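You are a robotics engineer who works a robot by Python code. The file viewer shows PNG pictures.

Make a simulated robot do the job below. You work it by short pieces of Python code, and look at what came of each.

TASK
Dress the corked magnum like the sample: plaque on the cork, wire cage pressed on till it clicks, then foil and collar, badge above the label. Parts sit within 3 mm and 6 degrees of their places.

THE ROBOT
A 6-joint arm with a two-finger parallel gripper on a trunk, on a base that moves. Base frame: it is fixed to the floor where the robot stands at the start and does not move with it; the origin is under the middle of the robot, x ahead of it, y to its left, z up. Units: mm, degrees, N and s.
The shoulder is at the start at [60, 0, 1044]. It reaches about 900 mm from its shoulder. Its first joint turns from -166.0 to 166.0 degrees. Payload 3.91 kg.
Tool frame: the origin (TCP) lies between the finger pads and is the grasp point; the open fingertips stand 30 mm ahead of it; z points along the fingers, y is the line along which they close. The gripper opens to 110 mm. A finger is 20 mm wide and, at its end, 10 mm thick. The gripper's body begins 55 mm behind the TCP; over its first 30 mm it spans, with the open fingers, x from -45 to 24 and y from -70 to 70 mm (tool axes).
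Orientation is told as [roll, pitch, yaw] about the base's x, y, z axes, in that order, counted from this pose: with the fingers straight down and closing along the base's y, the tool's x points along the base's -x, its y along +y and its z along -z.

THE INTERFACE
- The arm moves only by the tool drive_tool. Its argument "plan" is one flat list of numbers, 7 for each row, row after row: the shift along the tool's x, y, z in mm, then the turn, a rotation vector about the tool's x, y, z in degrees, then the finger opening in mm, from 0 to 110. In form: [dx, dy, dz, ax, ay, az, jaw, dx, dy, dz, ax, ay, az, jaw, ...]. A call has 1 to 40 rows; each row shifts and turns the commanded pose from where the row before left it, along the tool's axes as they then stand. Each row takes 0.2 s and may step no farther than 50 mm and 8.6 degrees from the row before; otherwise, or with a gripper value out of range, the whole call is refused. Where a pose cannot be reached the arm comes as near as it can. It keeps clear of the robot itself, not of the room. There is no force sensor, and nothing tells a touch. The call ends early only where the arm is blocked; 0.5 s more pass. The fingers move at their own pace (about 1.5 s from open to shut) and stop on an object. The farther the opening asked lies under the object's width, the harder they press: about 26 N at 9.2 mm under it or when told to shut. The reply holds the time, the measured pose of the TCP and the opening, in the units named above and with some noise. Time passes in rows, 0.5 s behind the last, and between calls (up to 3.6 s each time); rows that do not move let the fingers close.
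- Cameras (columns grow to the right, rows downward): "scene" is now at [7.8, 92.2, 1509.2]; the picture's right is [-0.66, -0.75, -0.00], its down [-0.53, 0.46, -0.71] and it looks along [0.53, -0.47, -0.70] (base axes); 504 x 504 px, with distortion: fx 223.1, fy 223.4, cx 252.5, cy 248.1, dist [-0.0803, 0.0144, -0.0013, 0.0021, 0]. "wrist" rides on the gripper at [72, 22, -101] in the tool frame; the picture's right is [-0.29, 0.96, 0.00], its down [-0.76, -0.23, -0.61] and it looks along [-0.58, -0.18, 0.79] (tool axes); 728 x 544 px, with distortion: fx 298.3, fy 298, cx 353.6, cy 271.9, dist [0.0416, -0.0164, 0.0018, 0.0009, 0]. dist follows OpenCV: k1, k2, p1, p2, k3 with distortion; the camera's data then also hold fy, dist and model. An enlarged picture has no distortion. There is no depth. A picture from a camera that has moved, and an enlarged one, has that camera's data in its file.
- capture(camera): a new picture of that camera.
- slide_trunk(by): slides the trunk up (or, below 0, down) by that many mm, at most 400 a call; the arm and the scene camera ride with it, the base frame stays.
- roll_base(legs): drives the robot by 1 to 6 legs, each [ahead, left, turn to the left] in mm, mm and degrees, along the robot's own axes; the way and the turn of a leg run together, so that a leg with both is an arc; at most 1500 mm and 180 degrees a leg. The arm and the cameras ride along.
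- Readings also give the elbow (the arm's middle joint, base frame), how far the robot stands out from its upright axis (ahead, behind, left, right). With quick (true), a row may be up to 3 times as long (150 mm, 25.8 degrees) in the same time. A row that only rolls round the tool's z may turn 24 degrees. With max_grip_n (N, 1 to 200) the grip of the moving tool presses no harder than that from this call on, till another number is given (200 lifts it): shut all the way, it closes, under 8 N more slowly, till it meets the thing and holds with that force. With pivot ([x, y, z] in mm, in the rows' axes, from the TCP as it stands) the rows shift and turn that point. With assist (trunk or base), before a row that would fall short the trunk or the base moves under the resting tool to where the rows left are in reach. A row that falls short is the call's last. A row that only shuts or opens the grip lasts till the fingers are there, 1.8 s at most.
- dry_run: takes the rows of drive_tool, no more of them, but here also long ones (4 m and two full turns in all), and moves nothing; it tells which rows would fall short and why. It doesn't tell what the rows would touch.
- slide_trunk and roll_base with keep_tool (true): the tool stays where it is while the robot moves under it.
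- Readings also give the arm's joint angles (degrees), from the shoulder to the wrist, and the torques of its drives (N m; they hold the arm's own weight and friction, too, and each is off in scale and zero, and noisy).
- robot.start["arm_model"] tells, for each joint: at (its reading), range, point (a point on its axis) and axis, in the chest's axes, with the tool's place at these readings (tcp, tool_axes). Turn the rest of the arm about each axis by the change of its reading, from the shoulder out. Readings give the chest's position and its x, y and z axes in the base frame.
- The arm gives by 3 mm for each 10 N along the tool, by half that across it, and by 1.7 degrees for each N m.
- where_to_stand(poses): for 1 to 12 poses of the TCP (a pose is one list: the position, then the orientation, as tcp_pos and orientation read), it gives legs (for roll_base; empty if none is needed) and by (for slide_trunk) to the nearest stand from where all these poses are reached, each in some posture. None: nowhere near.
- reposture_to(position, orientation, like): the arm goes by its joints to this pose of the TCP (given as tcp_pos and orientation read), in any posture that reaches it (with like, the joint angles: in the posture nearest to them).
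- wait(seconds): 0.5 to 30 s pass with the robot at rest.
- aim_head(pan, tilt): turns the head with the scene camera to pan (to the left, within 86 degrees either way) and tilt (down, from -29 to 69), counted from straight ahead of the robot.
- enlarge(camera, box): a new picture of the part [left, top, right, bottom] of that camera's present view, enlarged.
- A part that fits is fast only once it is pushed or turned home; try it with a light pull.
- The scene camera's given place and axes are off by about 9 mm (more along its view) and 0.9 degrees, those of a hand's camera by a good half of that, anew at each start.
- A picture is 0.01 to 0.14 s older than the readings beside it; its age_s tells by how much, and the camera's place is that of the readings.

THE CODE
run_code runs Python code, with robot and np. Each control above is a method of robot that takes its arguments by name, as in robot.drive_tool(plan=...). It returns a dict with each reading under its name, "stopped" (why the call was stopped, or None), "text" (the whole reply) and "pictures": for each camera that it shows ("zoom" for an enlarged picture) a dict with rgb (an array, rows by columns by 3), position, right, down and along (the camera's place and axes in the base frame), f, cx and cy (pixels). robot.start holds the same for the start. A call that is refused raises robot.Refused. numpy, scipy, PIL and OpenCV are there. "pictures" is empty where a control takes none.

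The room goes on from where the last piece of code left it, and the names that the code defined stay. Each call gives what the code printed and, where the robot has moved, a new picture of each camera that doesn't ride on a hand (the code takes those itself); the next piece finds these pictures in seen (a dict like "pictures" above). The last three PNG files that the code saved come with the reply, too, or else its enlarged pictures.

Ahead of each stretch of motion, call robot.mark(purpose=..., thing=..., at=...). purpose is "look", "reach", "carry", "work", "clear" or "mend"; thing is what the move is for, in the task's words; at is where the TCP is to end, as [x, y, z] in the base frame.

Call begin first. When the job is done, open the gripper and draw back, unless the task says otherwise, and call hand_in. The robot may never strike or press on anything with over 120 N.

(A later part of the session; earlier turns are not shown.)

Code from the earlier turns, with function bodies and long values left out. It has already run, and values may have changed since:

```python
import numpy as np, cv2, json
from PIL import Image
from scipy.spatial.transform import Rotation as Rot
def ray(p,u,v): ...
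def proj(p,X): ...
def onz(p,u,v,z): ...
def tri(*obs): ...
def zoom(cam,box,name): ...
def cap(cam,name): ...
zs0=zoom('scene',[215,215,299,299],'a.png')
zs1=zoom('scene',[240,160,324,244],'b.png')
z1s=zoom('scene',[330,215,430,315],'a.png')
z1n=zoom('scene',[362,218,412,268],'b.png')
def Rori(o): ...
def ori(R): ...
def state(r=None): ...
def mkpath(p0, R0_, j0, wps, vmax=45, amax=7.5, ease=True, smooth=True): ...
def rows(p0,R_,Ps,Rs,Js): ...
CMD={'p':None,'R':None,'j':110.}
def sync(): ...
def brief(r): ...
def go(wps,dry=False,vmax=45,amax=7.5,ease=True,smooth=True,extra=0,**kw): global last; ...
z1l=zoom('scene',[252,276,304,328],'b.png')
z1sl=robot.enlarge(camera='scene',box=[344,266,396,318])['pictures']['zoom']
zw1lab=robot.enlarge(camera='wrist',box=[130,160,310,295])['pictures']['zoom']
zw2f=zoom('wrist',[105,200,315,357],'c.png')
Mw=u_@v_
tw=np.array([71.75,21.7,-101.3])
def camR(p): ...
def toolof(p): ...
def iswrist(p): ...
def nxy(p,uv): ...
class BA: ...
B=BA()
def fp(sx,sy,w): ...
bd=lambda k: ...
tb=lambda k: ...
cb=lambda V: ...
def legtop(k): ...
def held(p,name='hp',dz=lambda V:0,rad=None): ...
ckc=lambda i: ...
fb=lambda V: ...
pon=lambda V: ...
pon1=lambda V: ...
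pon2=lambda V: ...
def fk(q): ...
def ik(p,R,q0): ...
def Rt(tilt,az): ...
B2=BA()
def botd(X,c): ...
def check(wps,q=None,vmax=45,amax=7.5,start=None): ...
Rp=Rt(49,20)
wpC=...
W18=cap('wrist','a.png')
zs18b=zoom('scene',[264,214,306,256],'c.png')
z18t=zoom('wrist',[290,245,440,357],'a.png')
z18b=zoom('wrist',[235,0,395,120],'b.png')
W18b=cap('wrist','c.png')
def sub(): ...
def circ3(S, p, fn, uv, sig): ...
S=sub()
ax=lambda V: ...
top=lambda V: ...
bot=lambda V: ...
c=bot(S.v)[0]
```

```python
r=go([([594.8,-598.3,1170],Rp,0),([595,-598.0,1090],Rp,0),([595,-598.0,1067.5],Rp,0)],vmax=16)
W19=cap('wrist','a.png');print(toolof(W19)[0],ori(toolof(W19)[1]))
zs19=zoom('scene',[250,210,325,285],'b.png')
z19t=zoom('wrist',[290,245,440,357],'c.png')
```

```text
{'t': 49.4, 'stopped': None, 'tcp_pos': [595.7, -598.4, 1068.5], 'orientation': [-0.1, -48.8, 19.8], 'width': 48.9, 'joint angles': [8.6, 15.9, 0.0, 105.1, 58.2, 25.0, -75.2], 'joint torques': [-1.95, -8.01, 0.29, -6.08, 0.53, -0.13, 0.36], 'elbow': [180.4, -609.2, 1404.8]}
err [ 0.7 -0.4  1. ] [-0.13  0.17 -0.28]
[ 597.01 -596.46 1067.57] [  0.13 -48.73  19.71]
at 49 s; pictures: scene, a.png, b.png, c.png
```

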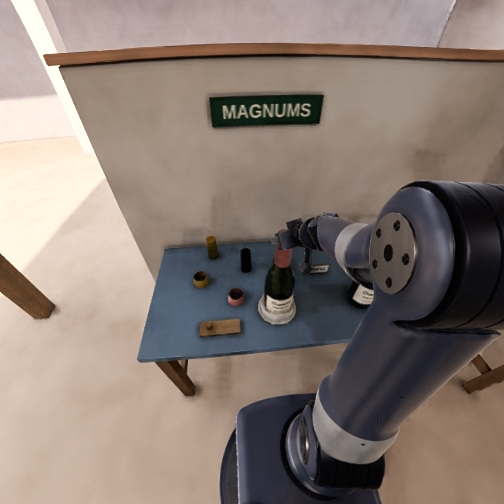

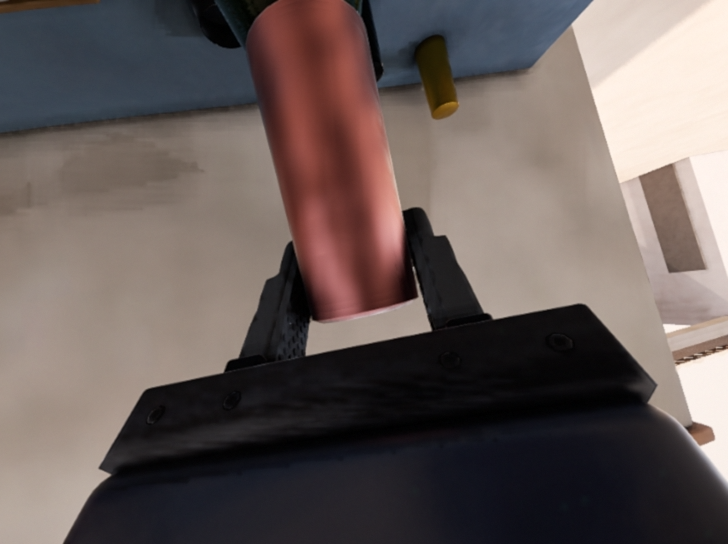

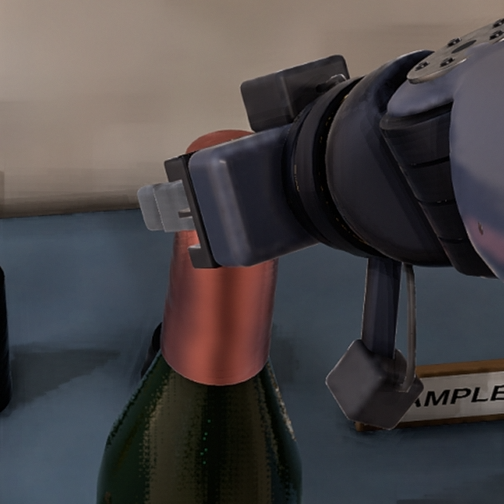

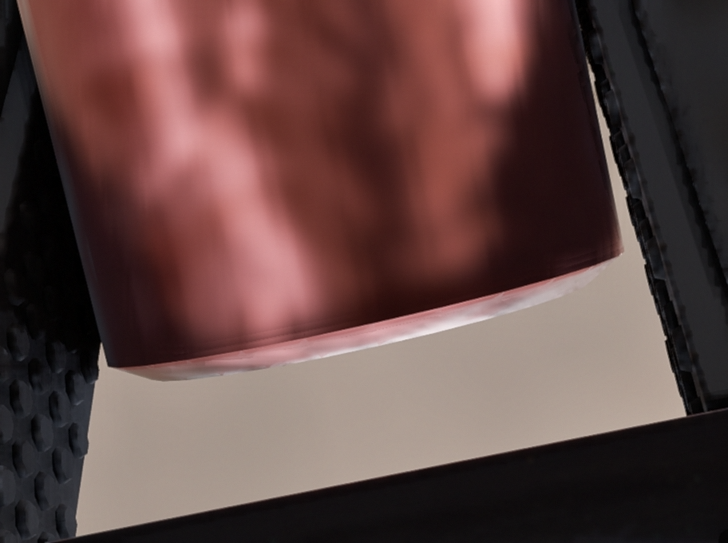

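```python
z19b=zoom('wrist',[235,0,395,120],'a.png')
zs19b=zoom('scene',[264,240,306,282],'b.png')
```

```text
at 49 s; pictures: a.png, b.png
```

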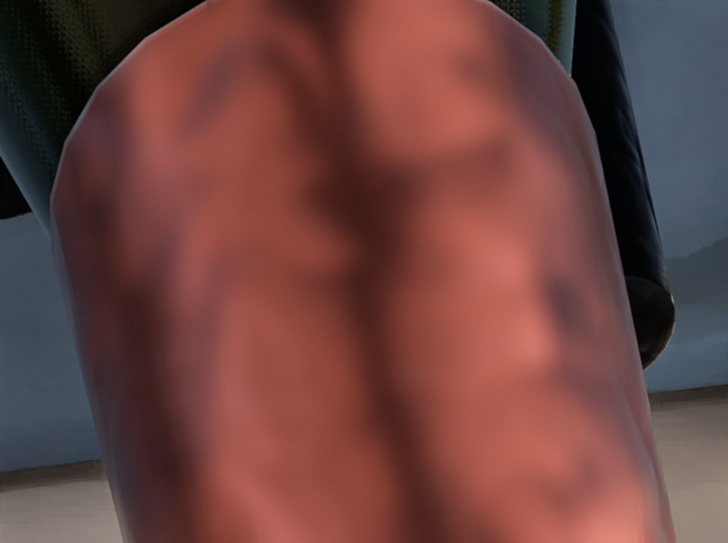

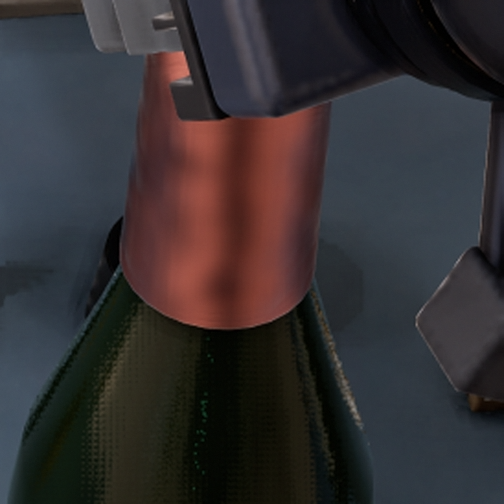

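```python
S=sub();S.var('t',[595,-598,1082]);S.var('a',[0,0.],[.05,.05])
circ3(S,z19t,top,[(108,367),(240,347),(400,312),(540,277),(623,253),(165,381),(300,365),(450,326),(570,292)],3)
circ3(S,z19b,bot,[(50,215),(65,143),(100,80),(145,37),(205,0),(485,0),(540,38),(575,85)],3)
circ3(S,zs19b,bot,[(120,255),(135,293),(170,318),(220,329),(270,321),(305,294)],2.5)
S.solve()
c=bot(S.v)[0];print('top',S.v['t'],'bottom',c,'lean deg',np.degrees(S.v['a']))
def oncone(p,u,v,cxy,rf,z0,z1):
    o,d=ray(B.fix(p),u,v)
    ts=np.linspace(0,1500,150001);X=o+ts[:,None]*d
    g=np.linalg.norm(X[:,:2]-cxy,axis=1)-rf(X[:,2]);g[(X[:,2]<z0)|(X[:,2]>z1)]=9
    i=np.argmax(g<0) if (g<0).any() else np.argmin(g)
    x=X[i];return round(np.degrees(np.arctan2(*(x[:2]-cxy)[::-1]))%360,1),round(x[2],1),round(g[i],1)
mc=B.v['cork'][:2]
for rad in (55,56,57):
  print(rad,'label corners',[oncone(z1l,u,v,mc,lambda z:rad+0*z,680,900) for u,v in ((145,178),(400,158),(200,298),(347,281),(188,258),(365,238))])
  print(rad,'S0',[oncone(zs1,u,v,mc,lambda z:rad+0*z,680,900) for u,v in ((212,384),(246,433))])
cr=lambda zb:(lambda z:36.7-(z-zb)*5.8/40)
print('sample badge',[oncone(z1n,u,v,B2.v['st'][:2],cr(929.5),925,975) for u,v in ((243,438),(194,440),(285,425))])
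print('sample label',[oncone(z1s,u,v,B2.v['st'][:2],lambda z:56+0*z,680,900) for u,v in ((143,338),(152,395))])
print('pink badge',[oncone(zs0,u,v,B.v['collar'][:2],cr(679.4),675,725) for u,v in ((152,178),(148,178))])
print(oncone(zw2f,369,283,B.v['collar'][:2],cr(679.4),675,725))
Image.fromarray(zs0['rgb'][120:230,130:240]).resize((770,770),Image.BICUBIC).save('a.png')
Image.fromarray(zw1lab['rgb']).save('b.png');Image.fromarray(z1sl['rgb']).save('c.png')
```

```text
rms 1.0958235441172146
dw [-2.74 -6.09 -4.59 -0.52  0.37  0.13] +- [0.01 0.01 0.01 0.   0.   0.  ]
ds [ 5.5   2.55  8.4  -0.84 -0.47  0.25] +- [0.01 0.01 0.01 0.   0.   0.  ]
t [ 593.25 -596.76 1082.41] +- [0.81 0.9  0.33]
a [-0.01 -0.  ] +- [0.01 0.01]
w[ 473.5 -617.9 1080.5] [-0.1   0.02 -0.09 -0.    0.01  0.  ] +- [0.3  0.28 0.3  0.05 0.05 0.05]
s[  84.2 -453.7 1513.1] [ 0.1  -0.02  0.09 -0.01 -0.05  0.  ] +- [0.3  0.28 0.3  0.04 0.04 0.04]
bad [(0, array([-5.2,  1.2,  2.2, -0.1, -4.1,  0.7, -2.3, -0.5,  0.4]))]
top [ 593.25 -596.76 1082.41] bottom [ 594.39 -596.28  964.32] lean deg [-0.55 -0.23]
55 label corners [(np.float64(116.2), np.float64(813.4), np.float64(-0.0)), (np.float64(248.6), np.float64(809.0), np.float64(2.2)), (np.float64(149.1), np.float64(761.3), np.float64(-0.0)), (np.float64(215.5), np.float64(761.5), np.float64(-0.0)), (np.float64(142.2), np.float64(784.8), np.float64(-0.0)), (np.float64(223.6), np.float64(783.8), np.float64(-0.0))]
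55 S0 [(np.float64(117.5), np.float64(815.6), np.float64(-0.0)), (np.float64(151.3), np.float64(764.1), np.float64(-0.0))]
56 label corners [(np.float64(117.6), np.float64(815.7), np.float64(-0.0)), (np.float64(248.6), np.float64(809.0), np.float64(1.2)), (np.float64(149.4), np.float64(763.0), np.float64(-0.0)), (np.float64(214.0), np.float64(764.2), np.float64(-0.0)), (np.float64(142.7), np.float64(786.5), np.float64(-0.0)), (np.float64(221.5), np.float64(787.0), np.float64(-0.0))]
56 S0 [(np.float64(117.8), np.float64(816.4), np.float64(-0.0)), (np.float64(150.9), np.float64(765.1), np.float64(-0.0))]
57 label corners [(np.float64(118.9), np.float64(818.0), np.float64(-0.0)), (np.float64(248.6), np.float64(809.0), np.float64(0.2)), (np.float64(149.7), np.float64(764.6), np.float64(-0.0)), (np.float64(212.6), np.float64(766.7), np.float64(-0.0)), (np.float64(143.1), np.float64(788.1), np.float64(-0.0)), (np.float64(219.7), np.float64(790.0), np.float64(-0.0))]
57 S0 [(np.float64(118.0), np.float64(817.2), np.float64(-0.0)), (np.float64(150.5), np.float64(766.0), np.float64(-0.0))]
sample badge [(np.float64(174.4), np.float64(948.2), np.float64(-0.0)), (np.float64(148.8), np.float64(944.1), np.float64(-0.0)), (np.float64(203.1), np.float64(950.5), np.float64(-0.0))]
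sample label [(np.float64(111.0), np.float64(816.2), np.float64(-0.0)), (np.float64(138.4), np.float64(764.7), np.float64(-0.0))]
pink badge [(np.float64(70.8), np.float64(703.8), np.float64(-0.0)), (np.float64(45.7), np.float64(689.8), np.float64(0.3))]
(np.float64(74.1), np.float64(695.8), np.float64(0.2))
at 49 s; pictures: a.png, b.png, c.png
```

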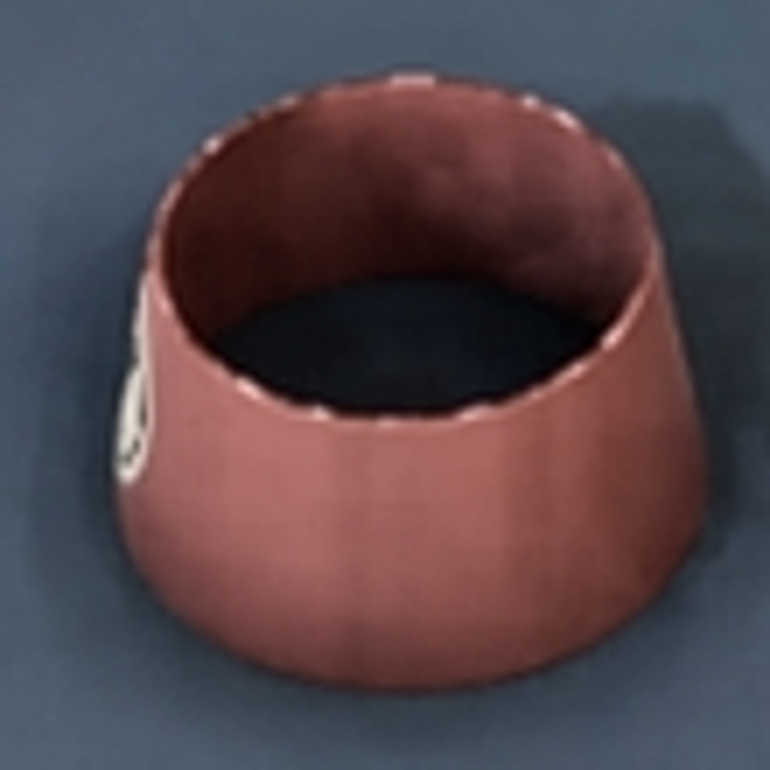

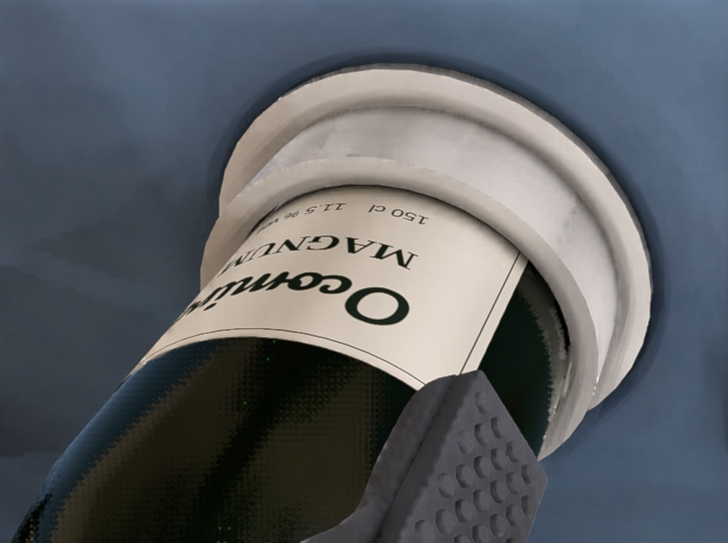

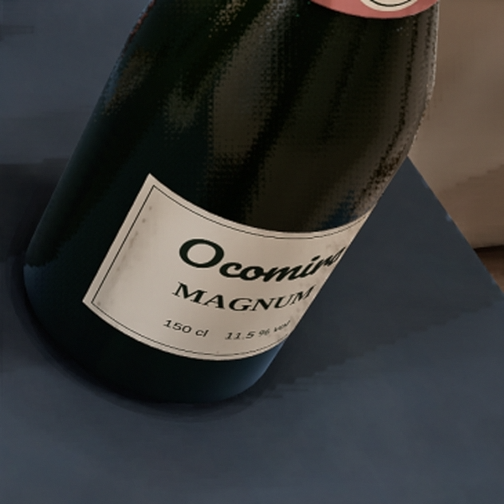

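```python
pt_,Rt_=toolof(W19)
def toolplane(p,u,v,k,val):
    o,d=ray(B.fix(p),u,v);o=Rt_.T@(o-pt_);d=Rt_.T@d;return o+d*(val-o[k])/d[k]
for uv in ((240,85),(250,130),(335,55),(347,65)): print(uv,toolplane(zs19,*uv,0,-45),toolplane(zs19,*uv,0,-24))
im=zs19['rgb'].copy()
q=B.fix(zs19)
def dr(pts,col):
    for u,v in proj(q,np.array(pts)@Rt_.T+pt_): cv2.circle(im,(int(u),int(v)),2,col,-1)
dr([tw],(255,0,0))
dr([tw+Mw@np.array([a,b,c]) for a in(-15,15) for b in(-15,15) for c in(0,-30)],(0,255,0))
dr([[x,y,-55] for x in(-45,-24,24) for y in(-70,-20,20,70)],(255,255,0))
Image.fromarray(im).resize((1008,1008),Image.BICUBIC).save('a.png')
```

```text
(240, 85) [ -45.    500.23 -995.15] [  -24.   -2679.98  5122.32]
(250, 130) [ -45.    319.84 -648.3 ] [-24.    31.29 -91.08]
(335, 55) [  -45.     732.73 -1326.82] [  -24.   -6174.59 10107.5 ]
(347, 65) [ -45.    370.23 -725.32] [ -24.   -726.12 1066.57]
at 49 s; pictures: a.png
```

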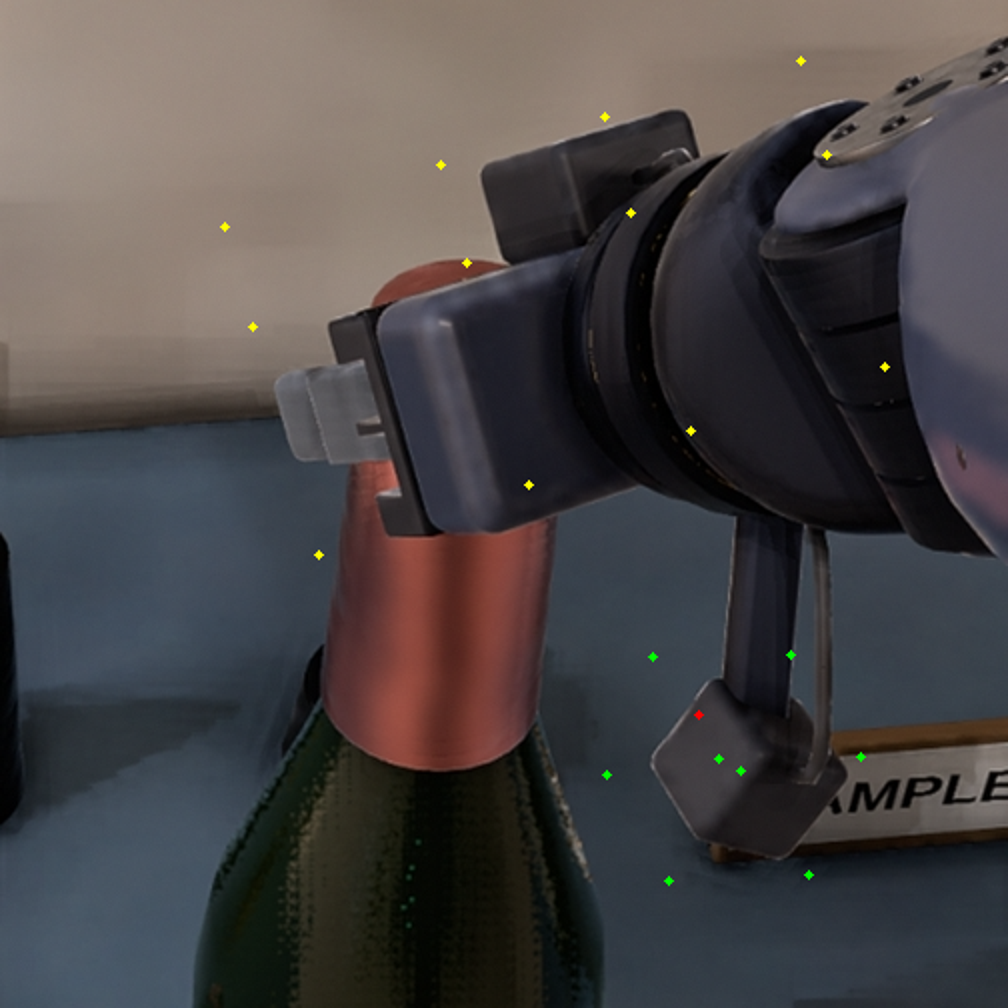

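```python
CO=np.array([B.v['collar'][0],B.v['collar'][1],679.4]);print(CO)
TH=54;Rk=Rt(TH,-80)
GK=CO+np.array([0,0,39.])-15*Rk[:,2]*np.array([1,1,0])
preK=GK-Rk[:,2]*75
wpK=[(CMD['p']-Rp[:,2]*55,Rt(46,18),74),([555,-520,1085],Rt(28,-15),85),([600,-400,910],Rt(36,-58),96),(preK,Rk,96)]
qk=check(wpK,start=(CMD['p'],CMD['R'],70))
qk=check([(GK,Rk,96)],q=qk,start=(preK,Rk,96))
print()
Rq=Rt(TH,56.3);GQ=np.r_[mc,929.5+39]-15*Rq[:,2]*np.array([1,1,0])
wpQ=[(GK+[0,0,40],Rk,0),([630,-425,930],Rt(TH,-55),0),([600,-480,1130],Rt(TH,0),0),([585,-590,1150],Rt(TH,50),0),(GQ+[0,0,170],Rq,0)]
qq=check(wpQ,q=qk,start=(GK,Rk,0))
qq=check([(GQ,Rq,0)],q=qq,start=(GQ+[0,0,170],Rq,0))
```

```text
[ 652.66 -428.77  679.4 ]
[ 578 -605 1084] [ 10  12 106  52  27 -70] 0.0 mag [46, 53, 96, 9] sam [274, 254, 324, 285] camz 1074 lowb 1102
[ 556 -612 1104] [ 10   7 107  38  31 -53] 0.0 mag [76, 82, 123, 15] sam [284, 258, 336, 284] camz 1100 lowb 1125
[ 555 -602 1102] [  5   6 105  22  29 -30] 0.0 mag [74, 80, 122, 13] sam [301, 274, 358, 293] camz 1106 lowb 1126
[ 555 -583 1099] [ -1   7 104   5  31  -5] 0.0 mag [72, 77, 124, 2] sam [324, 296, 386, 310] camz 1111 lowb 1126
[ 555 -560 1095] [ -7   9 101  -9  36  17] 0.0 mag [73, 75, 130, 1] sam [352, 319, 419, 329] camz 1114 lowb 1125
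[ 555 -536 1090] [-13  11  98 -16  43  33] 0.0 mag [78, 74, 142, 2] sam [379, 342, 451, 350] camz 1116 lowb 1123
[ 555 -515 1083] [-18  14  95 -21  49  46] 0.0 mag [85, 74, 155, 16] sam [403, 363, 480, 369] camz 1114 lowb 1119
[ 558 -494 1067] [-23  18  94 -28  50  61] 0.0 mag [91, 67, 169, 32] sam [427, 384, 509, 389] camz 1095 lowb 1102
[ 565 -472 1040] [-27  24  92 -34  52  76] 0.0 mag [99, 65, 186, 49] sam [451, 408, 538, 408] camz 1065 lowb 1074
[ 574 -450 1007] [-30  31  89 -38  55  90] 0.0 mag [114, 80, 207, 68] sam [476, 434, 565, 421] camz 1029 lowb 1039
[ 584 -428  970] [-33  38  84 -40  58 101] 0.0 mag [135, 102, 228, 81] sam [501, 461, 581, 434] camz 989 lowb 1001
[ 594 -410  932] [-35  46  79 -41  61 110] 0.0 mag [155, 124, 240, 90] sam [516, 477, 596, 449] camz 949 lowb 963
[ 603 -395  897] [-36  54  72 -42  66 118] 0.0 mag [171, 140, 247, 98] sam [528, 492, 610, 464] camz 909 lowb 925
[ 613 -382  861] [-38  63  63 -43  72 124] 0.0 mag [181, 153, 256, 111] sam [542, 510, 624, 479] camz 863 lowb 884
[ 624 -370  822] [-39  73  52 -44  80 128] 0.0 mag [190, 164, 270, 125] sam [550, 529, 634, 487] camz 814 lowb 840
[ 635 -361  781] [-39  84  38 -45  89 130] 0.0 mag [205, 181, 278, 134] sam [552, 549, 636, 491] camz 763 lowb 795
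[ 640 -357  762] [-39  90  29 -45  93 130] 0.0 mag [212, 190, 275, 135] sam [552, 555, 637, 494] camz 739 lowb 775
[ 643 -373  750] [-38  90  31 -46  91 131] 0.0 mag [196, 174, 257, 117] sam [545, 536, 620, 476] camz 727 lowb 763
[ 648 -403  728] [-35  91  34 -47  87 132] 0.0 mag [166, 143, 224, 81] sam [521, 501, 588, 444] camz 705 lowb 741
[ 651 -417  718] [-34  92  35 -48  85 133] 0.0 mag [151, 130, 210, 65] sam [507, 486, 574, 430] camz 695 lowb 731

[ 651 -417  743] [-34  88  38 -48  85 132] 0.0 mag [154, 130, 215, 80] sam [511, 491, 576, 437] camz 720 lowb 755
[ 650 -417  787] [-35  81  47 -50  83 131] 0.0 mag [152, 124, 225, 90] sam [519, 493, 581, 442] camz 764 lowb 799
[ 645 -419  831] [-35  72  56 -53  79 129] 0.0 mag [150, 122, 223, 86] sam [516, 485, 586, 450] camz 808 lowb 843
[ 639 -421  874] [-36  65  64 -56  75 127] 0.0 mag [153, 124, 217, 82] sam [514, 481, 586, 448] camz 851 lowb 887
[ 632 -424  918] [-36  57  72 -59  71 124] 0.0 mag [157, 125, 216, 86] sam [514, 479, 581, 446] camz 895 lowb 930
[ 627 -428  954] [-36  50  78 -62  66 120] 0.0 mag [153, 114, 217, 92] sam [513, 476, 576, 447] camz 931 lowb 966
[ 622 -432  989] [-36  43  84 -65  61 116] 0.0 mag [143, 103, 215, 96] sam [511, 468, 570, 450] camz 966 lowb 1002
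[ 618 -438 1023] [-35  36  88 -66  56 110] 0.0 mag [132, 90, 207, 93] sam [498, 455, 564, 453] camz 1000 lowb 1036
[ 614 -446 1056] [-33  29  92 -67  50 103] 0.0 mag [122, 86, 194, 88] sam [484, 443, 555, 454] camz 1033 lowb 1068
[ 609 -454 1084] [-31  23  95 -66  43  95] 0.0 mag [117, 86, 180, 84] sam [469, 432, 537, 448] camz 1061 lowb 1096
[ 606 -463 1107] [-28  18  97 -63  36  85] 0.0 mag [113, 83, 166, 78] sam [454, 422, 517, 443] camz 1084 lowb 1119
[ 602 -472 1123] [-24  14  99 -57  28  72] 0.0 mag [109, 78, 153, 72] sam [438, 410, 496, 437] camz 1100 lowb 1135
[ 599 -482 1131] [-19  11 101 -44  20  53] 0.0 mag [102, 73, 139, 67] sam [420, 393, 473, 430] camz 1108 lowb 1144
[ 596 -494 1136] [-14   9 102 -15  15  18] 0.0 mag [94, 70, 125, 61] sam [399, 374, 448, 418] camz 1113 lowb 1148
[ 593 -508 1140] [ -8   8 103  25  17 -29] 0.0 mag [88, 71, 113, 54] sam [377, 355, 420, 402] camz 1117 lowb 1153
[ 591 -524 1144] [ -1   8 102  46  25 -57] 0.0 mag [83, 74, 102, 48] sam [353, 334, 390, 384] camz 1121 lowb 1156
[ 588 -542 1147] [  5   9 100  55  35 -72] 0.0 mag [81, 77, 96, 43] sam [327, 310, 359, 366] camz 1124 lowb 1159
[ 586 -560 1149] [ 11  11  98  58  46 -82] 0.0 mag [82, 80, 94, 41] sam [300, 286, 327, 347] camz 1126 lowb 1161
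[ 585 -579 1150] [ 15  14  94  58  56 -89] 0.0 mag [84, 84, 97, 41] sam [272, 265, 295, 329] camz 1127 lowb 1162
[ 586 -598 1146] [ 19  18  90  58  66 -95] 0.0 mag [86, 86, 102, 37] sam [240, 243, 262, 310] camz 1123 lowb 1159
[ 588 -608 1138] [ 21  21  88  58  69 -98] 0.0 mag [82, 82, 103, 29] sam [222, 230, 244, 299] camz 1115 lowb 1151
[ 588 -608 1115] [  21   23   90   59   67 -102] 0.0 mag [63, 65, 94, 6] sam [208, 221, 240, 295] camz 1092 lowb 1128
[ 588 -608 1073] [  21   26   93   62   64 -109] 0.0 mag [34, 40, 89, 1] sam [186, 210, 237, 291] camz 1050 lowb 1085
[ 588 -608 1030] [  21   30   96   65   61 -115] 0.0 mag [18, 17, 88, 0] sam [171, 207, 236, 290] camz 1007 lowb 1043
[ 588 -608  988] [  21   35   98   69   58 -123] 0.0 mag [16, 5, 86, 0] sam [162, 205, 230, 286] camz 965 lowb 1000
[ 588 -608  968] [  21   38   98   70   57 -126] 0.0 mag [15, 5, 82, 0] sam [161, 205, 225, 281] camz 945 lowb 981
at 49 s; pictures: none, as the robot has not moved
```

```python
TH=55;Rk=Rt(TH,-80)
GK=CO+np.array([0,0,39.])-15*Rk[:,2]*np.array([1,1,0])
preK=GK-Rk[:,2]*70
wpK=[(CMD['p']-Rp[:,2]*68,Rt(47,18),74),([538,-520,1100],Rt(30,-15),85),([595,-395,910],Rt(38,-58),96),(preK,Rk,96)]
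qk=check(wpK,start=(CMD['p'],CMD['R'],68))
robot.mark(purpose='clear',thing='pink foil',at=list(np.round(wpK[0][0])))
r=robot.drive_tool(plan=[0,0,0,0,0,0,68]);last=r;CMD['j']=68
z20t=zoom('wrist',[290,245,440,357],'a.png')
W20=cap('wrist','b.png')
```

```text
[ 579 -605 1083] [ 10  12 107  54  27 -71] 0.0 mag [45, 52, 95, 8] sam [273, 253, 323, 286] camz 1072 lowb 1101
[ 548 -615 1111] [ 12   5 108  45  32 -62] 0.0 mag [88, 94, 132, 22] sam [283, 256, 332, 282] camz 1103 lowb 1130
[ 544 -610 1112] [  8   4 108  30  30 -41] 0.0 mag [90, 96, 136, 25] sam [297, 269, 352, 288] camz 1111 lowb 1133
[ 541 -594 1110] [  2   3 107  12  30 -16] 0.0 mag [90, 95, 139, 18] sam [319, 291, 379, 302] camz 1116 lowb 1134
[ 539 -572 1108] [ -5   4 105  -4  34   9] 0.0 mag [91, 93, 144, 11] sam [346, 314, 411, 320] camz 1121 lowb 1135
[ 538 -548 1105] [-11   6 102 -15  40  28] 0.0 mag [95, 94, 154, 13] sam [374, 338, 444, 342] camz 1124 lowb 1135
[ 538 -525 1101] [-17   9  99 -20  47  41] 0.0 mag [102, 96, 166, 24] sam [400, 360, 474, 363] camz 1127 lowb 1135
[ 540 -504 1092] [-22  12  97 -27  50  56] 0.0 mag [108, 94, 178, 37] sam [423, 381, 502, 382] camz 1118 lowb 1126
[ 546 -482 1071] [-27  17  95 -33  52  71] 0.0 mag [111, 87, 190, 51] sam [446, 403, 529, 402] camz 1093 lowb 1103
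[ 555 -459 1039] [-30  24  93 -38  55  85] 0.0 mag [118, 86, 206, 67] sam [470, 427, 557, 421] camz 1059 lowb 1070
[ 566 -438 1004] [-33  32  89 -41  57  96] 0.0 mag [132, 100, 224, 83] sam [493, 452, 579, 433] camz 1021 lowb 1034
[ 577 -419  967] [-35  39  84 -43  60 106] 0.0 mag [150, 118, 241, 91] sam [515, 475, 592, 444] camz 982 lowb 996
[ 589 -402  930] [-36  47  78 -43  63 114] 0.0 mag [167, 136, 247, 98] sam [525, 487, 605, 457] camz 942 lowb 958
[ 600 -390  894] [-37  55  71 -43  68 120] 0.0 mag [178, 149, 252, 104] sam [535, 500, 616, 469] camz 900 lowb 919
[ 611 -379  856] [-38  64  62 -45  74 125] 0.0 mag [184, 158, 260, 114] sam [547, 515, 628, 482] camz 854 lowb 878
[ 623 -369  817] [-39  74  51 -45  81 129] 0.0 mag [192, 167, 271, 126] sam [552, 532, 633, 486] camz 805 lowb 834
[ 635 -362  777] [-39  85  37 -46  89 130] 0.0 mag [205, 181, 274, 131] sam [552, 549, 633, 489] camz 756 lowb 790
[ 641 -360  759] [-39  91  28 -46  94 130] 0.0 mag [210, 188, 271, 131] sam [552, 552, 633, 490] camz 733 lowb 770
at 50 s; pictures: scene, a.png, b.png
```

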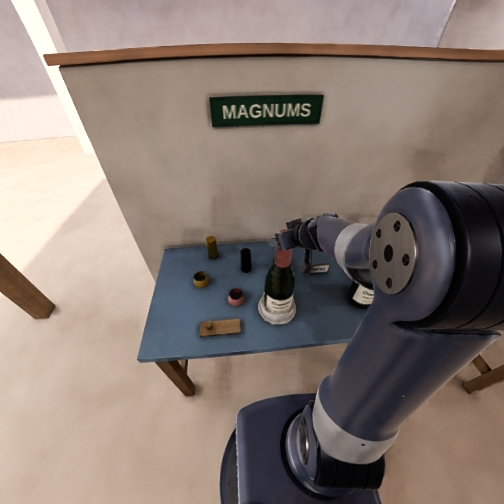

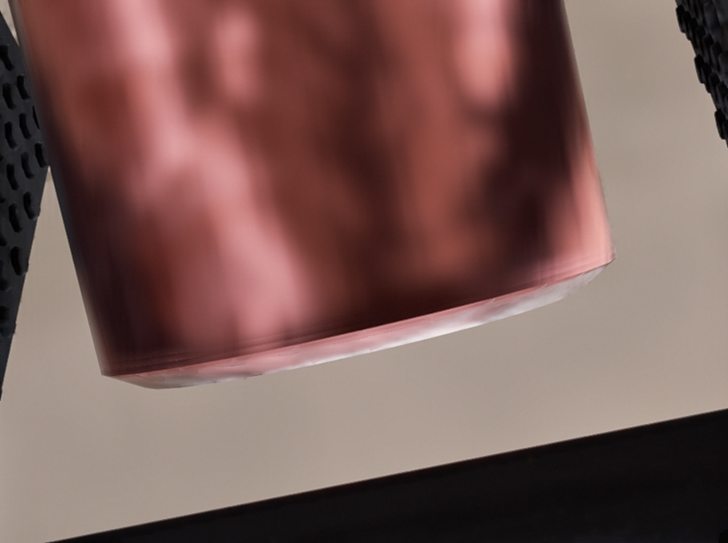

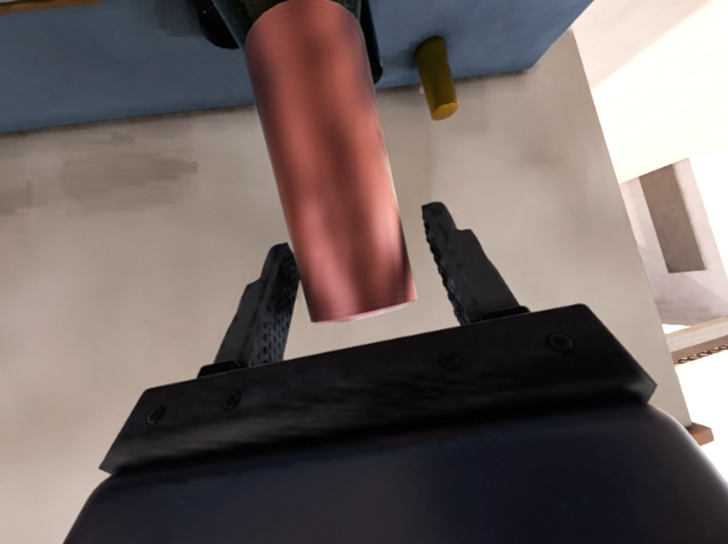

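```python
wpK=[(CMD['p']-Rp[:,2]*76,Rt(47,18),74),([534,-520,1110],Rt(30,-15),85),([595,-392,910],Rt(38,-58),96),(preK,Rk,96)]
robot.mark(purpose='reach',thing='pink collar',at=list(np.round(GK)))
r=go(wpK)
W21=cap('wrist','a.png');print(toolof(W21)[0],ori(toolof(W21)[1]))
uv=proj(B.fix(W21),CO+[0,0,20])[0];print(uv)
z21=zoom('wrist',[uv[0]-90,uv[1]-67,uv[0]+90,uv[1]+67],'b.png')
zs21=zoom('scene',[255,222,315,282],'c.png')
```

```text
{'t': 54.6, 'stopped': None, 'tcp_pos': [639.6, -357.0, 760.5], 'orientation': [-0.5, -55.0, -79.7], 'width': 96.1, 'joint angles': [-39.0, 90.9, 0.0, 28.1, -45.8, 94.1, 129.8], 'joint torques': [-0.75, -21.79, 0.31, -6.21, -0.63, 0.41, 0.38], 'elbow': [393.6, -370.1, 1068.5]}
err [-0.96  3.2   1.95] [-0.05  0.28 -0.11]
[ 639.08 -359.42  761.39] [ -0.53 -54.96 -79.61]
[353.71 176.63]
at 55 s; pictures: scene, a.png, b.png, c.png
```

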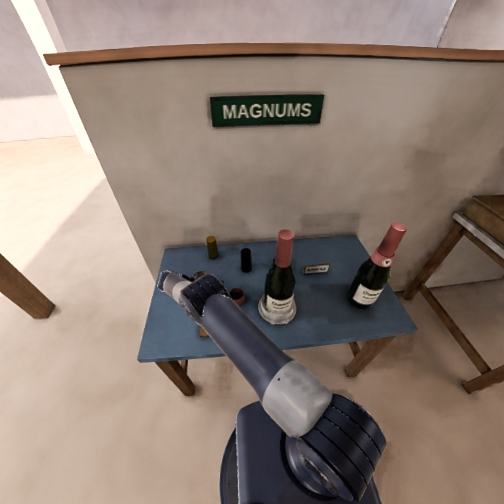

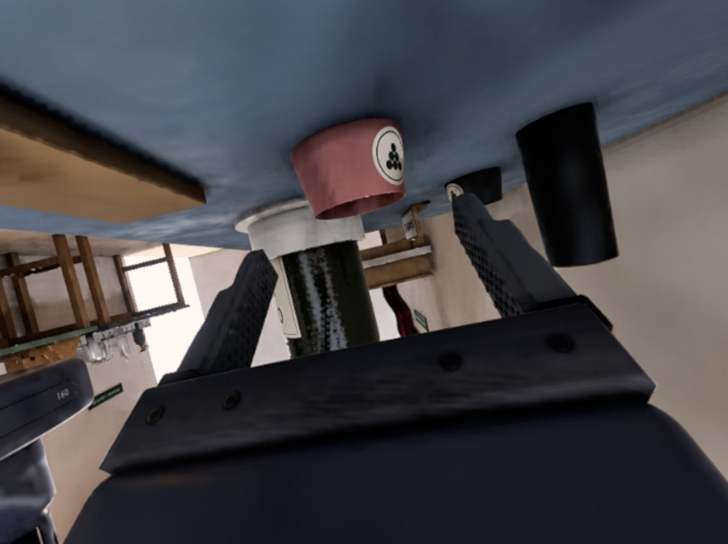

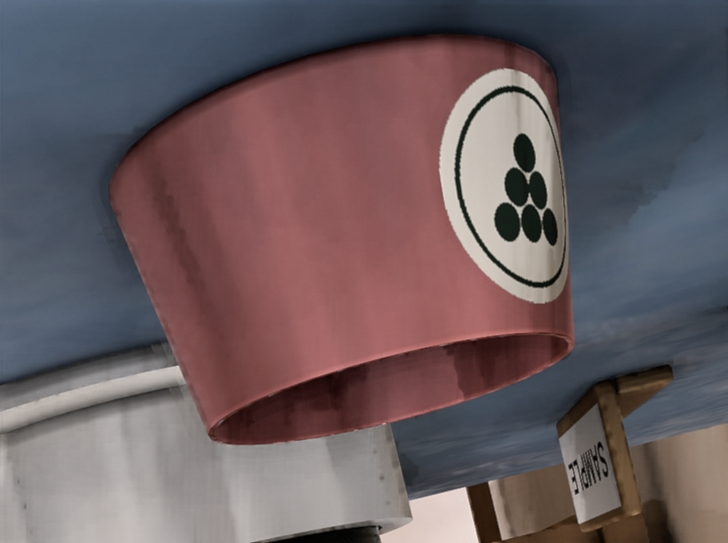

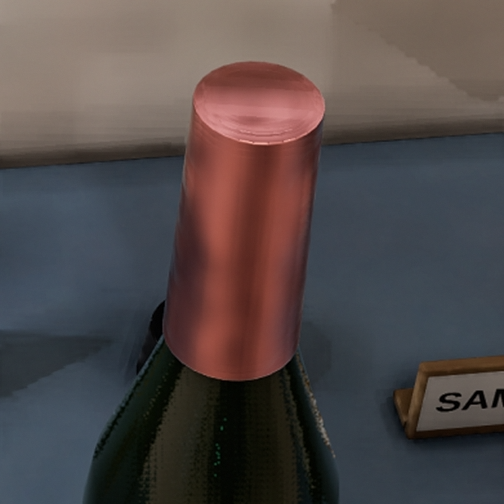

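```python
S=sub();S.var('c',CO,[3,3,2]);S.var('g',[36.7,30.9,39.6],[.4,.2,.7])
up=np.array([0,0,1.])
circ3(S,z21,lambda V:(V['c'],up,V['g'][0]),[(110,190),(130,148),(200,102),(300,60),(440,35),(520,46),(555,72)],3)
circ3(S,z21,lambda V:(V['c']+up*V['g'][2],up,V['g'][1]),[(209,435),(260,400),(380,358),(500,333),(574,345),(500,387),(380,423),(260,444)],3)
S.solve(show=['c','g'])
cc=S.v['c'];g=S.v['g']
crf=lambda z:g[0]-(z-cc[2])*(g[0]-g[1])/g[2]+0.2
print([tuple(map(float,oncone(z21,u,v,cc[:2],crf,670,725))) for u,v in ((524,152),(531,223),(516,187),(537,189),(507,221),(549,226),(440,165))])
print('sample',[tuple(map(float,oncone(z1n,u,v,B2.v['st'][:2],cr(929.5),925,975))) for u,v in ((238,448),(249,426),(236,437),(252,437))])
S=sub();S.var('t',[595,-598,1082.4],[5,5,.4]);S.var('a',[0,0.],[.02,.02])
circ3(S,zs21,top,[(260,61),(300,70),(326,105),(300,136),(260,144),(215,130),(194,98),(215,70)],2)
circ3(S,zs21,bot,[(163,330),(180,362),(232,381),(280,369),(299,345)],2)
S.solve(show=['t','a']);print(bot(S.v)[0])
```

```text
rms 0.3254036599228757
c [ 652.36 -429.71  680.16] +- [0.43 1.45 0.68]
g [36.95 30.82 39.62] +- [0.33 0.19 0.42]
bad []
[(44.6, 694.9, -0.0), (44.7, 704.7, -0.0), (49.2, 699.9, -0.0), (40.4, 699.7, -0.0), (53.8, 704.6, -0.0), (35.8, 704.6, -0.0), (70.8, 696.7, -0.0)]
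sample [(174.0, 943.6, -0.0), (174.8, 953.8, -0.0), (169.9, 948.6, -0.0), (179.8, 948.6, -0.0)]
rms 0.27592476416415085
t [ 593.77 -596.99 1082.42] +- [1.16 0.81 0.4 ]
a [ 0.01 -0.  ] +- [0.01 0.01]
bad []
[ 592.87 -596.67  964.33]
at 55 s; pictures: none, as the robot has not moved
```

```python
CO=np.array([652.5,-429.4,679.8])
GK=CO+np.array([0,0,38.])-15*Rk[:,2]*np.array([1,1,0])
r=go([(GK,Rk,88)],vmax=22)
W22=cap('wrist','a.png');print(toolof(W22)[0],ori(toolof(W22)[1]))
pt_,Rt_=toolof(W22);print(Rt_.T@(np.r_[CO[:2],pt_[2]]-pt_))
z22=zoom('wrist',[245,150,475,322],'b.png')
```

```text
{'t': 56.3, 'stopped': None, 'tcp_pos': [649.8, -415.6, 719.6], 'orientation': [0.1, -55.1, -80.2], 'width': 88.1, 'joint angles': [-34.3, 91.8, 0.0, 34.8, -48.5, 86.0, 132.9], 'joint torques': [-0.6, -21.91, 0.45, -5.96, -0.68, 0.46, 0.35], 'elbow': [412.0, -392.4, 1065.0]}
err [-0.57  1.7   1.8 ] [-0.09 -0.07 -0.12]
[ 649.   -415.92  719.31] [  0.03 -55.07 -80.07]
[-7.95  1.12 11.39]
at 56 s; pictures: scene, a.png, b.png
```

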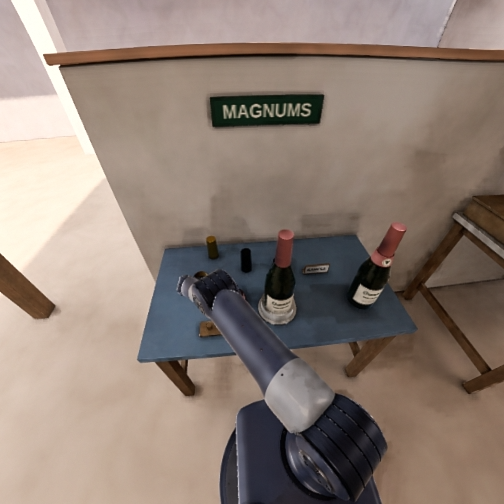

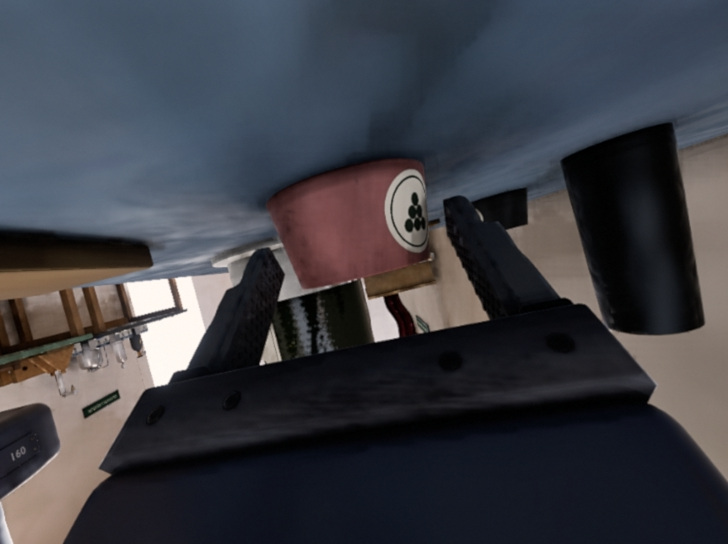

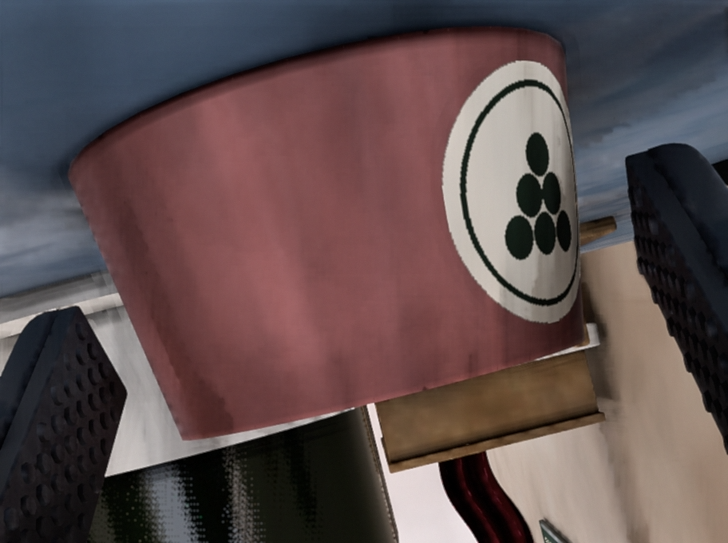

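```python
r=robot.drive_tool(plan=[0,0,0,0,0,0,0],max_grip_n=8);last=r;brief(r);CMD['j']=0
z23=zoom('wrist',[245,150,475,322],'a.png');print(toolof(z23)[0],ori(toolof(z23)[1]))
robot.mark(purpose='carry',thing='pink collar',at=[588,-608,968])
r=go([(GK+[0,0,28],Rk,0)],vmax=20)
z24=zoom('wrist',[245,150,475,322],'b.png');print(toolof(z24)[0],ori(toolof(z24)[1]))
```

```text
{'t': 58.1, 'stopped': None, 'tcp_pos': [650.5, -415.7, 721.1], 'orientation': [0.2, -55.2, -80.3], 'width': 67.9, 'joint angles': [-34.3, 91.7, 0.0, 34.8, -48.5, 86.0, 133.0], 'joint torques': [-1.15, -20.92, 0.59, -6.18, -0.7, 0.39, 0.39], 'elbow': [412.0, -392.4, 1065.0]}
[ 649.44 -415.52  719.83] [  0.3  -55.1  -80.26]
{'t': 59.1, 'stopped': None, 'tcp_pos': [651.5, -416.3, 748.0], 'orientation': [0.2, -55.0, -80.1], 'width': 67.8, 'joint angles': [-34.3, 87.8, 0.0, 38.4, -48.5, 86.2, 132.7], 'joint torques': [-0.5, -21.05, 0.43, -6.26, -0.64, 0.54, 0.31], 'elbow': [410.8, -397.0, 1088.2]}
err [1.13 1.   2.2 ] [ 0.02 -0.11  0.06]
[ 648.49 -416.12  746.07] [  0.11 -55.01 -80.18]
at 59 s; pictures: scene, a.png, b.png
```

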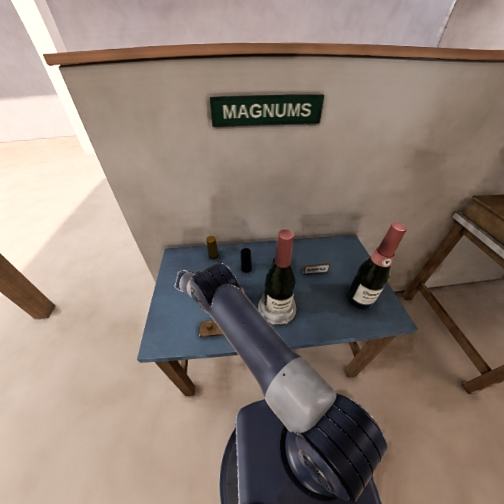

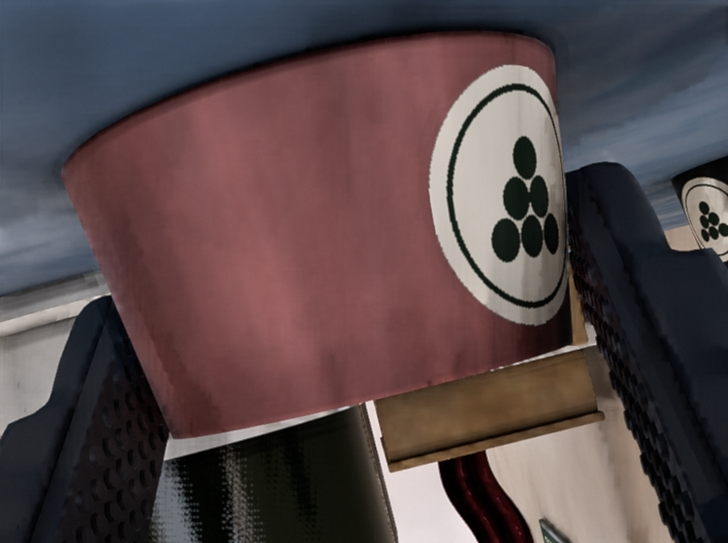

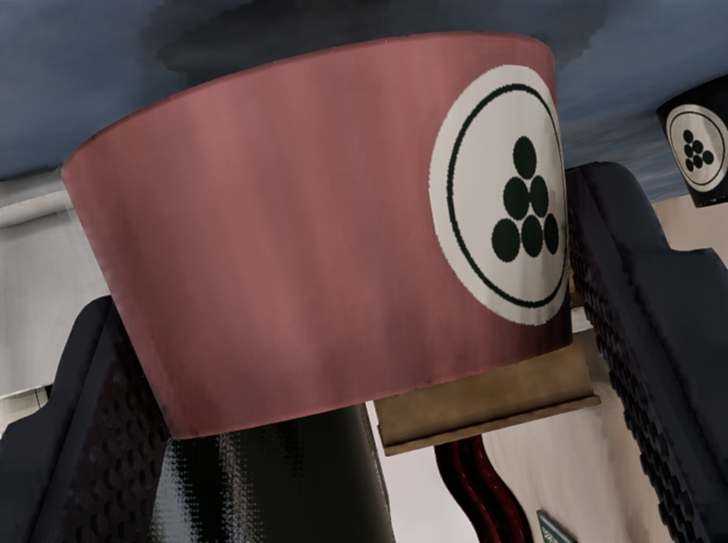

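```python
def fitcollar(p,botuv,topuv,grapes,c0,extra=None):
    S=sub();S.var('c',c0,[3,3,3]);S.var('a',[0,0.],[.03,.03]);S.var('b',[45.])
    for k in (S.key(p),): S.pri[k]=(np.zeros(6),np.array([.01]*3+[.003]*3))
    circ3(S,p,lambda V:(V['c'],ax(V),36.95),botuv,3)
    circ3(S,p,lambda V:(V['c']+39.6*ax(V),ax(V),30.85),topuv,3)
    def gp(da,h):
        def f(V):
            a=ax(V);t=np.radians(V['b'][0]+da);e=np.array([np.cos(t),np.sin(t),0]);e-=a*(e@a);e/=np.linalg.norm(e)
            return V['c']+h*a+e*(36.95-h*6.1/39.6+.2)
        return f
    for (da,h),uv in zip(GR,grapes): S.pt(p,gp(da,h),uv,2)
    return S,gp
GR=[(0,14.75),(0,24.5),(4.5,19.65),(-4.4,19.65),(9.05,24.45),(-8.9,24.45)]
pt_,Rt_=toolof(z24)
S,gp=fitcollar(z24,[(62,172),(75,148),(150,106),(280,60),(400,37),(480,31),(530,37),(552,50)],[(172,438),(240,430),(370,401),(500,366),(571,344)],[(524,157),(532,236),(516,197),(539,196),(506,241),(551,234)],CO+[0,0,26])
S.solve(show=['c','a','b'])
cT=Rt_.T@(S.v['c']-pt_);aT=Rt_.T@ax(S.v);bT=Rt_.T@np.array([np.cos(np.radians(S.v['b'][0])),np.sin(np.radians(S.v['b'][0])),0])
print(cT,aT,bT,np.degrees(S.v['a']))
turn=182.3-S.v['b'][0];print(turn)
Rq=Rot.from_euler('z',turn,degrees=True).as_matrix()@Rt_
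print(ori(Rq))
Rq=Rt(55,ori(Rq)[2])
AX=np.array([594.7,-597.6])
tcp_for=lambda zb:np.r_[AX,zb]-Rq@cT
print(tcp_for(1095),tcp_for(929.5))
wpQ=[([632,-420,930],Rt(55,-58),0),([600,-470,1130],Rt(52,-5),0),([585,-575,1156],Rt(55,46),0),(tcp_for(1096),Rq,0)]
qq=check(wpQ,amax=7)
```

```text
rms 0.21757086480891055
c [ 651.35 -428.89  705.58] +- [0.3  0.51 0.31]
a [-0.01  0.  ] +- [0.   0.01]
b [44.99] +- [0.8]
bad []
[25.68  0.57 33.93] [-0.82 -0.01 -0.57] [ 0.33  0.82 -0.47] [-0.42  0.01]
137.3107443239544
[  0.11 -55.01  57.13]
[ 588.09 -608.88 1135.5 ] [ 588.09 -608.88  970.  ]
[ 648 -417  770] [-35  84  44 -50  84 132] 0.0 mag [153, 127, 220, 85] sam [517, 496, 578, 440] camz 745 lowb 781
[ 644 -418  814] [-35  76  52 -52  81 131] 0.0 mag [151, 124, 225, 87] sam [518, 490, 584, 447] camz 789 lowb 825
[ 640 -418  858] [-36  68  60 -54  78 129] 0.0 mag [154, 128, 222, 84] sam [518, 487, 590, 451] camz 833 lowb 869
[ 635 -419  902] [-36  61  66 -57  75 126] 0.0 mag [161, 132, 221, 88] sam [520, 487, 588, 450] camz 876 lowb 913
[ 630 -421  942] [-37  54  72 -59  72 122] 0.0 mag [165, 128, 224, 96] sam [522, 487, 586, 453] camz 917 lowb 953
[ 626 -423  976] [-37  47  78 -62  67 118] 0.0 mag [158, 118, 225, 101] sam [522, 484, 583, 456] camz 952 lowb 987
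[ 621 -428 1009] [-36  41  83 -63  63 113] 0.0 mag [148, 107, 223, 101] sam [516, 473, 578, 459] camz 986 lowb 1021
[ 617 -434 1041] [-35  34  87 -64  57 107] 0.0 mag [138, 98, 212, 97] sam [503, 460, 573, 462] camz 1019 lowb 1053
[ 612 -441 1070] [-34  28  90 -64  52  99] 0.0 mag [131, 98, 200, 93] sam [490, 449, 561, 458] camz 1048 lowb 1083
[ 608 -449 1095] [-31  23  93 -62  46  91] 0.0 mag [126, 97, 186, 87] sam [476, 439, 544, 453] camz 1074 lowb 1108
[ 604 -458 1114] [-29  18  95 -59  39  81] 0.0 mag [123, 93, 174, 82] sam [462, 430, 525, 447] camz 1094 lowb 1128
[ 601 -467 1127] [-25  14  97 -53  32  69] 0.0 mag [118, 88, 162, 77] sam [447, 418, 506, 442] camz 1108 lowb 1141
[ 598 -476 1134] [-21  12  99 -43  25  54] 0.0 mag [111, 82, 150, 72] sam [430, 402, 485, 435] camz 1115 lowb 1148
[ 596 -487 1139] [-16   9 101 -25  19  30] 0.0 mag [104, 78, 137, 67] sam [412, 385, 462, 426] camz 1119 lowb 1153
[ 593 -499 1144] [-11   8 102   6  17  -7] 0.0 mag [98, 77, 124, 61] sam [392, 368, 437, 413] camz 1123 lowb 1157
[ 590 -513 1148] [ -5   7 102  34  22 -41] 0.0 mag [93, 79, 113, 56] sam [370, 350, 410, 397] camz 1127 lowb 1161
[ 588 -528 1152] [  1   8 101  49  30 -61] 0.0 mag [89, 82, 105, 52] sam [348, 329, 382, 381] camz 1129 lowb 1164
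[ 586 -544 1154] [  6   9  99  56  39 -74] 0.0 mag [87, 84, 99, 49] sam [324, 307, 354, 365] camz 1131 lowb 1166
[ 585 -561 1156] [ 12  12  97  59  49 -83] 0.0 mag [87, 86, 97, 48] sam [298, 286, 324, 348] camz 1131 lowb 1167
[ 585 -578 1156] [ 16  15  93  59  58 -90] 0.0 mag [88, 88, 99, 47] sam [270, 266, 294, 331] camz 1130 lowb 1167
[ 587 -599 1144] [ 20  19  89  59  66 -97] 0.0 mag [83, 83, 100, 35] sam [234, 240, 258, 308] camz 1118 lowb 1155
[ 588 -609 1136] [  21   22   88   59   70 -100] 0.0 mag [80, 81, 102, 28] sam [216, 227, 240, 297] camz 1111 lowb 1148
at 59 s; pictures: none, as the robot has not moved
```

```python
r=go(wpQ,amax=7)
W25=cap('wrist','a.png');print(toolof(W25)[0],ori(toolof(W25)[1]))
z25=zoom('wrist',[245,150,475,322],'b.png')
zs25=zoom('scene',[260,204,314,258],'c.png')
```

```text
{'t': 64.2, 'stopped': None, 'tcp_pos': [588.3, -607.8, 1138.2], 'orientation': [0.4, -55.0, 56.8], 'width': 67.9, 'joint angles': [21.3, 21.5, 0.0, 87.4, 58.7, 70.1, -99.3], 'joint torques': [-0.93, -10.96, 0.19, -7.59, 1.05, -0.07, 0.38], 'elbow': [207.8, -637.7, 1394.0]}
err [0.21 1.08 1.7 ] [ 0.13  0.19 -0.  ]
[ 587.09 -608.09 1138.86] [  0.6  -54.87  56.52]
at 64 s; pictures: scene, a.png, b.png, c.png
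```

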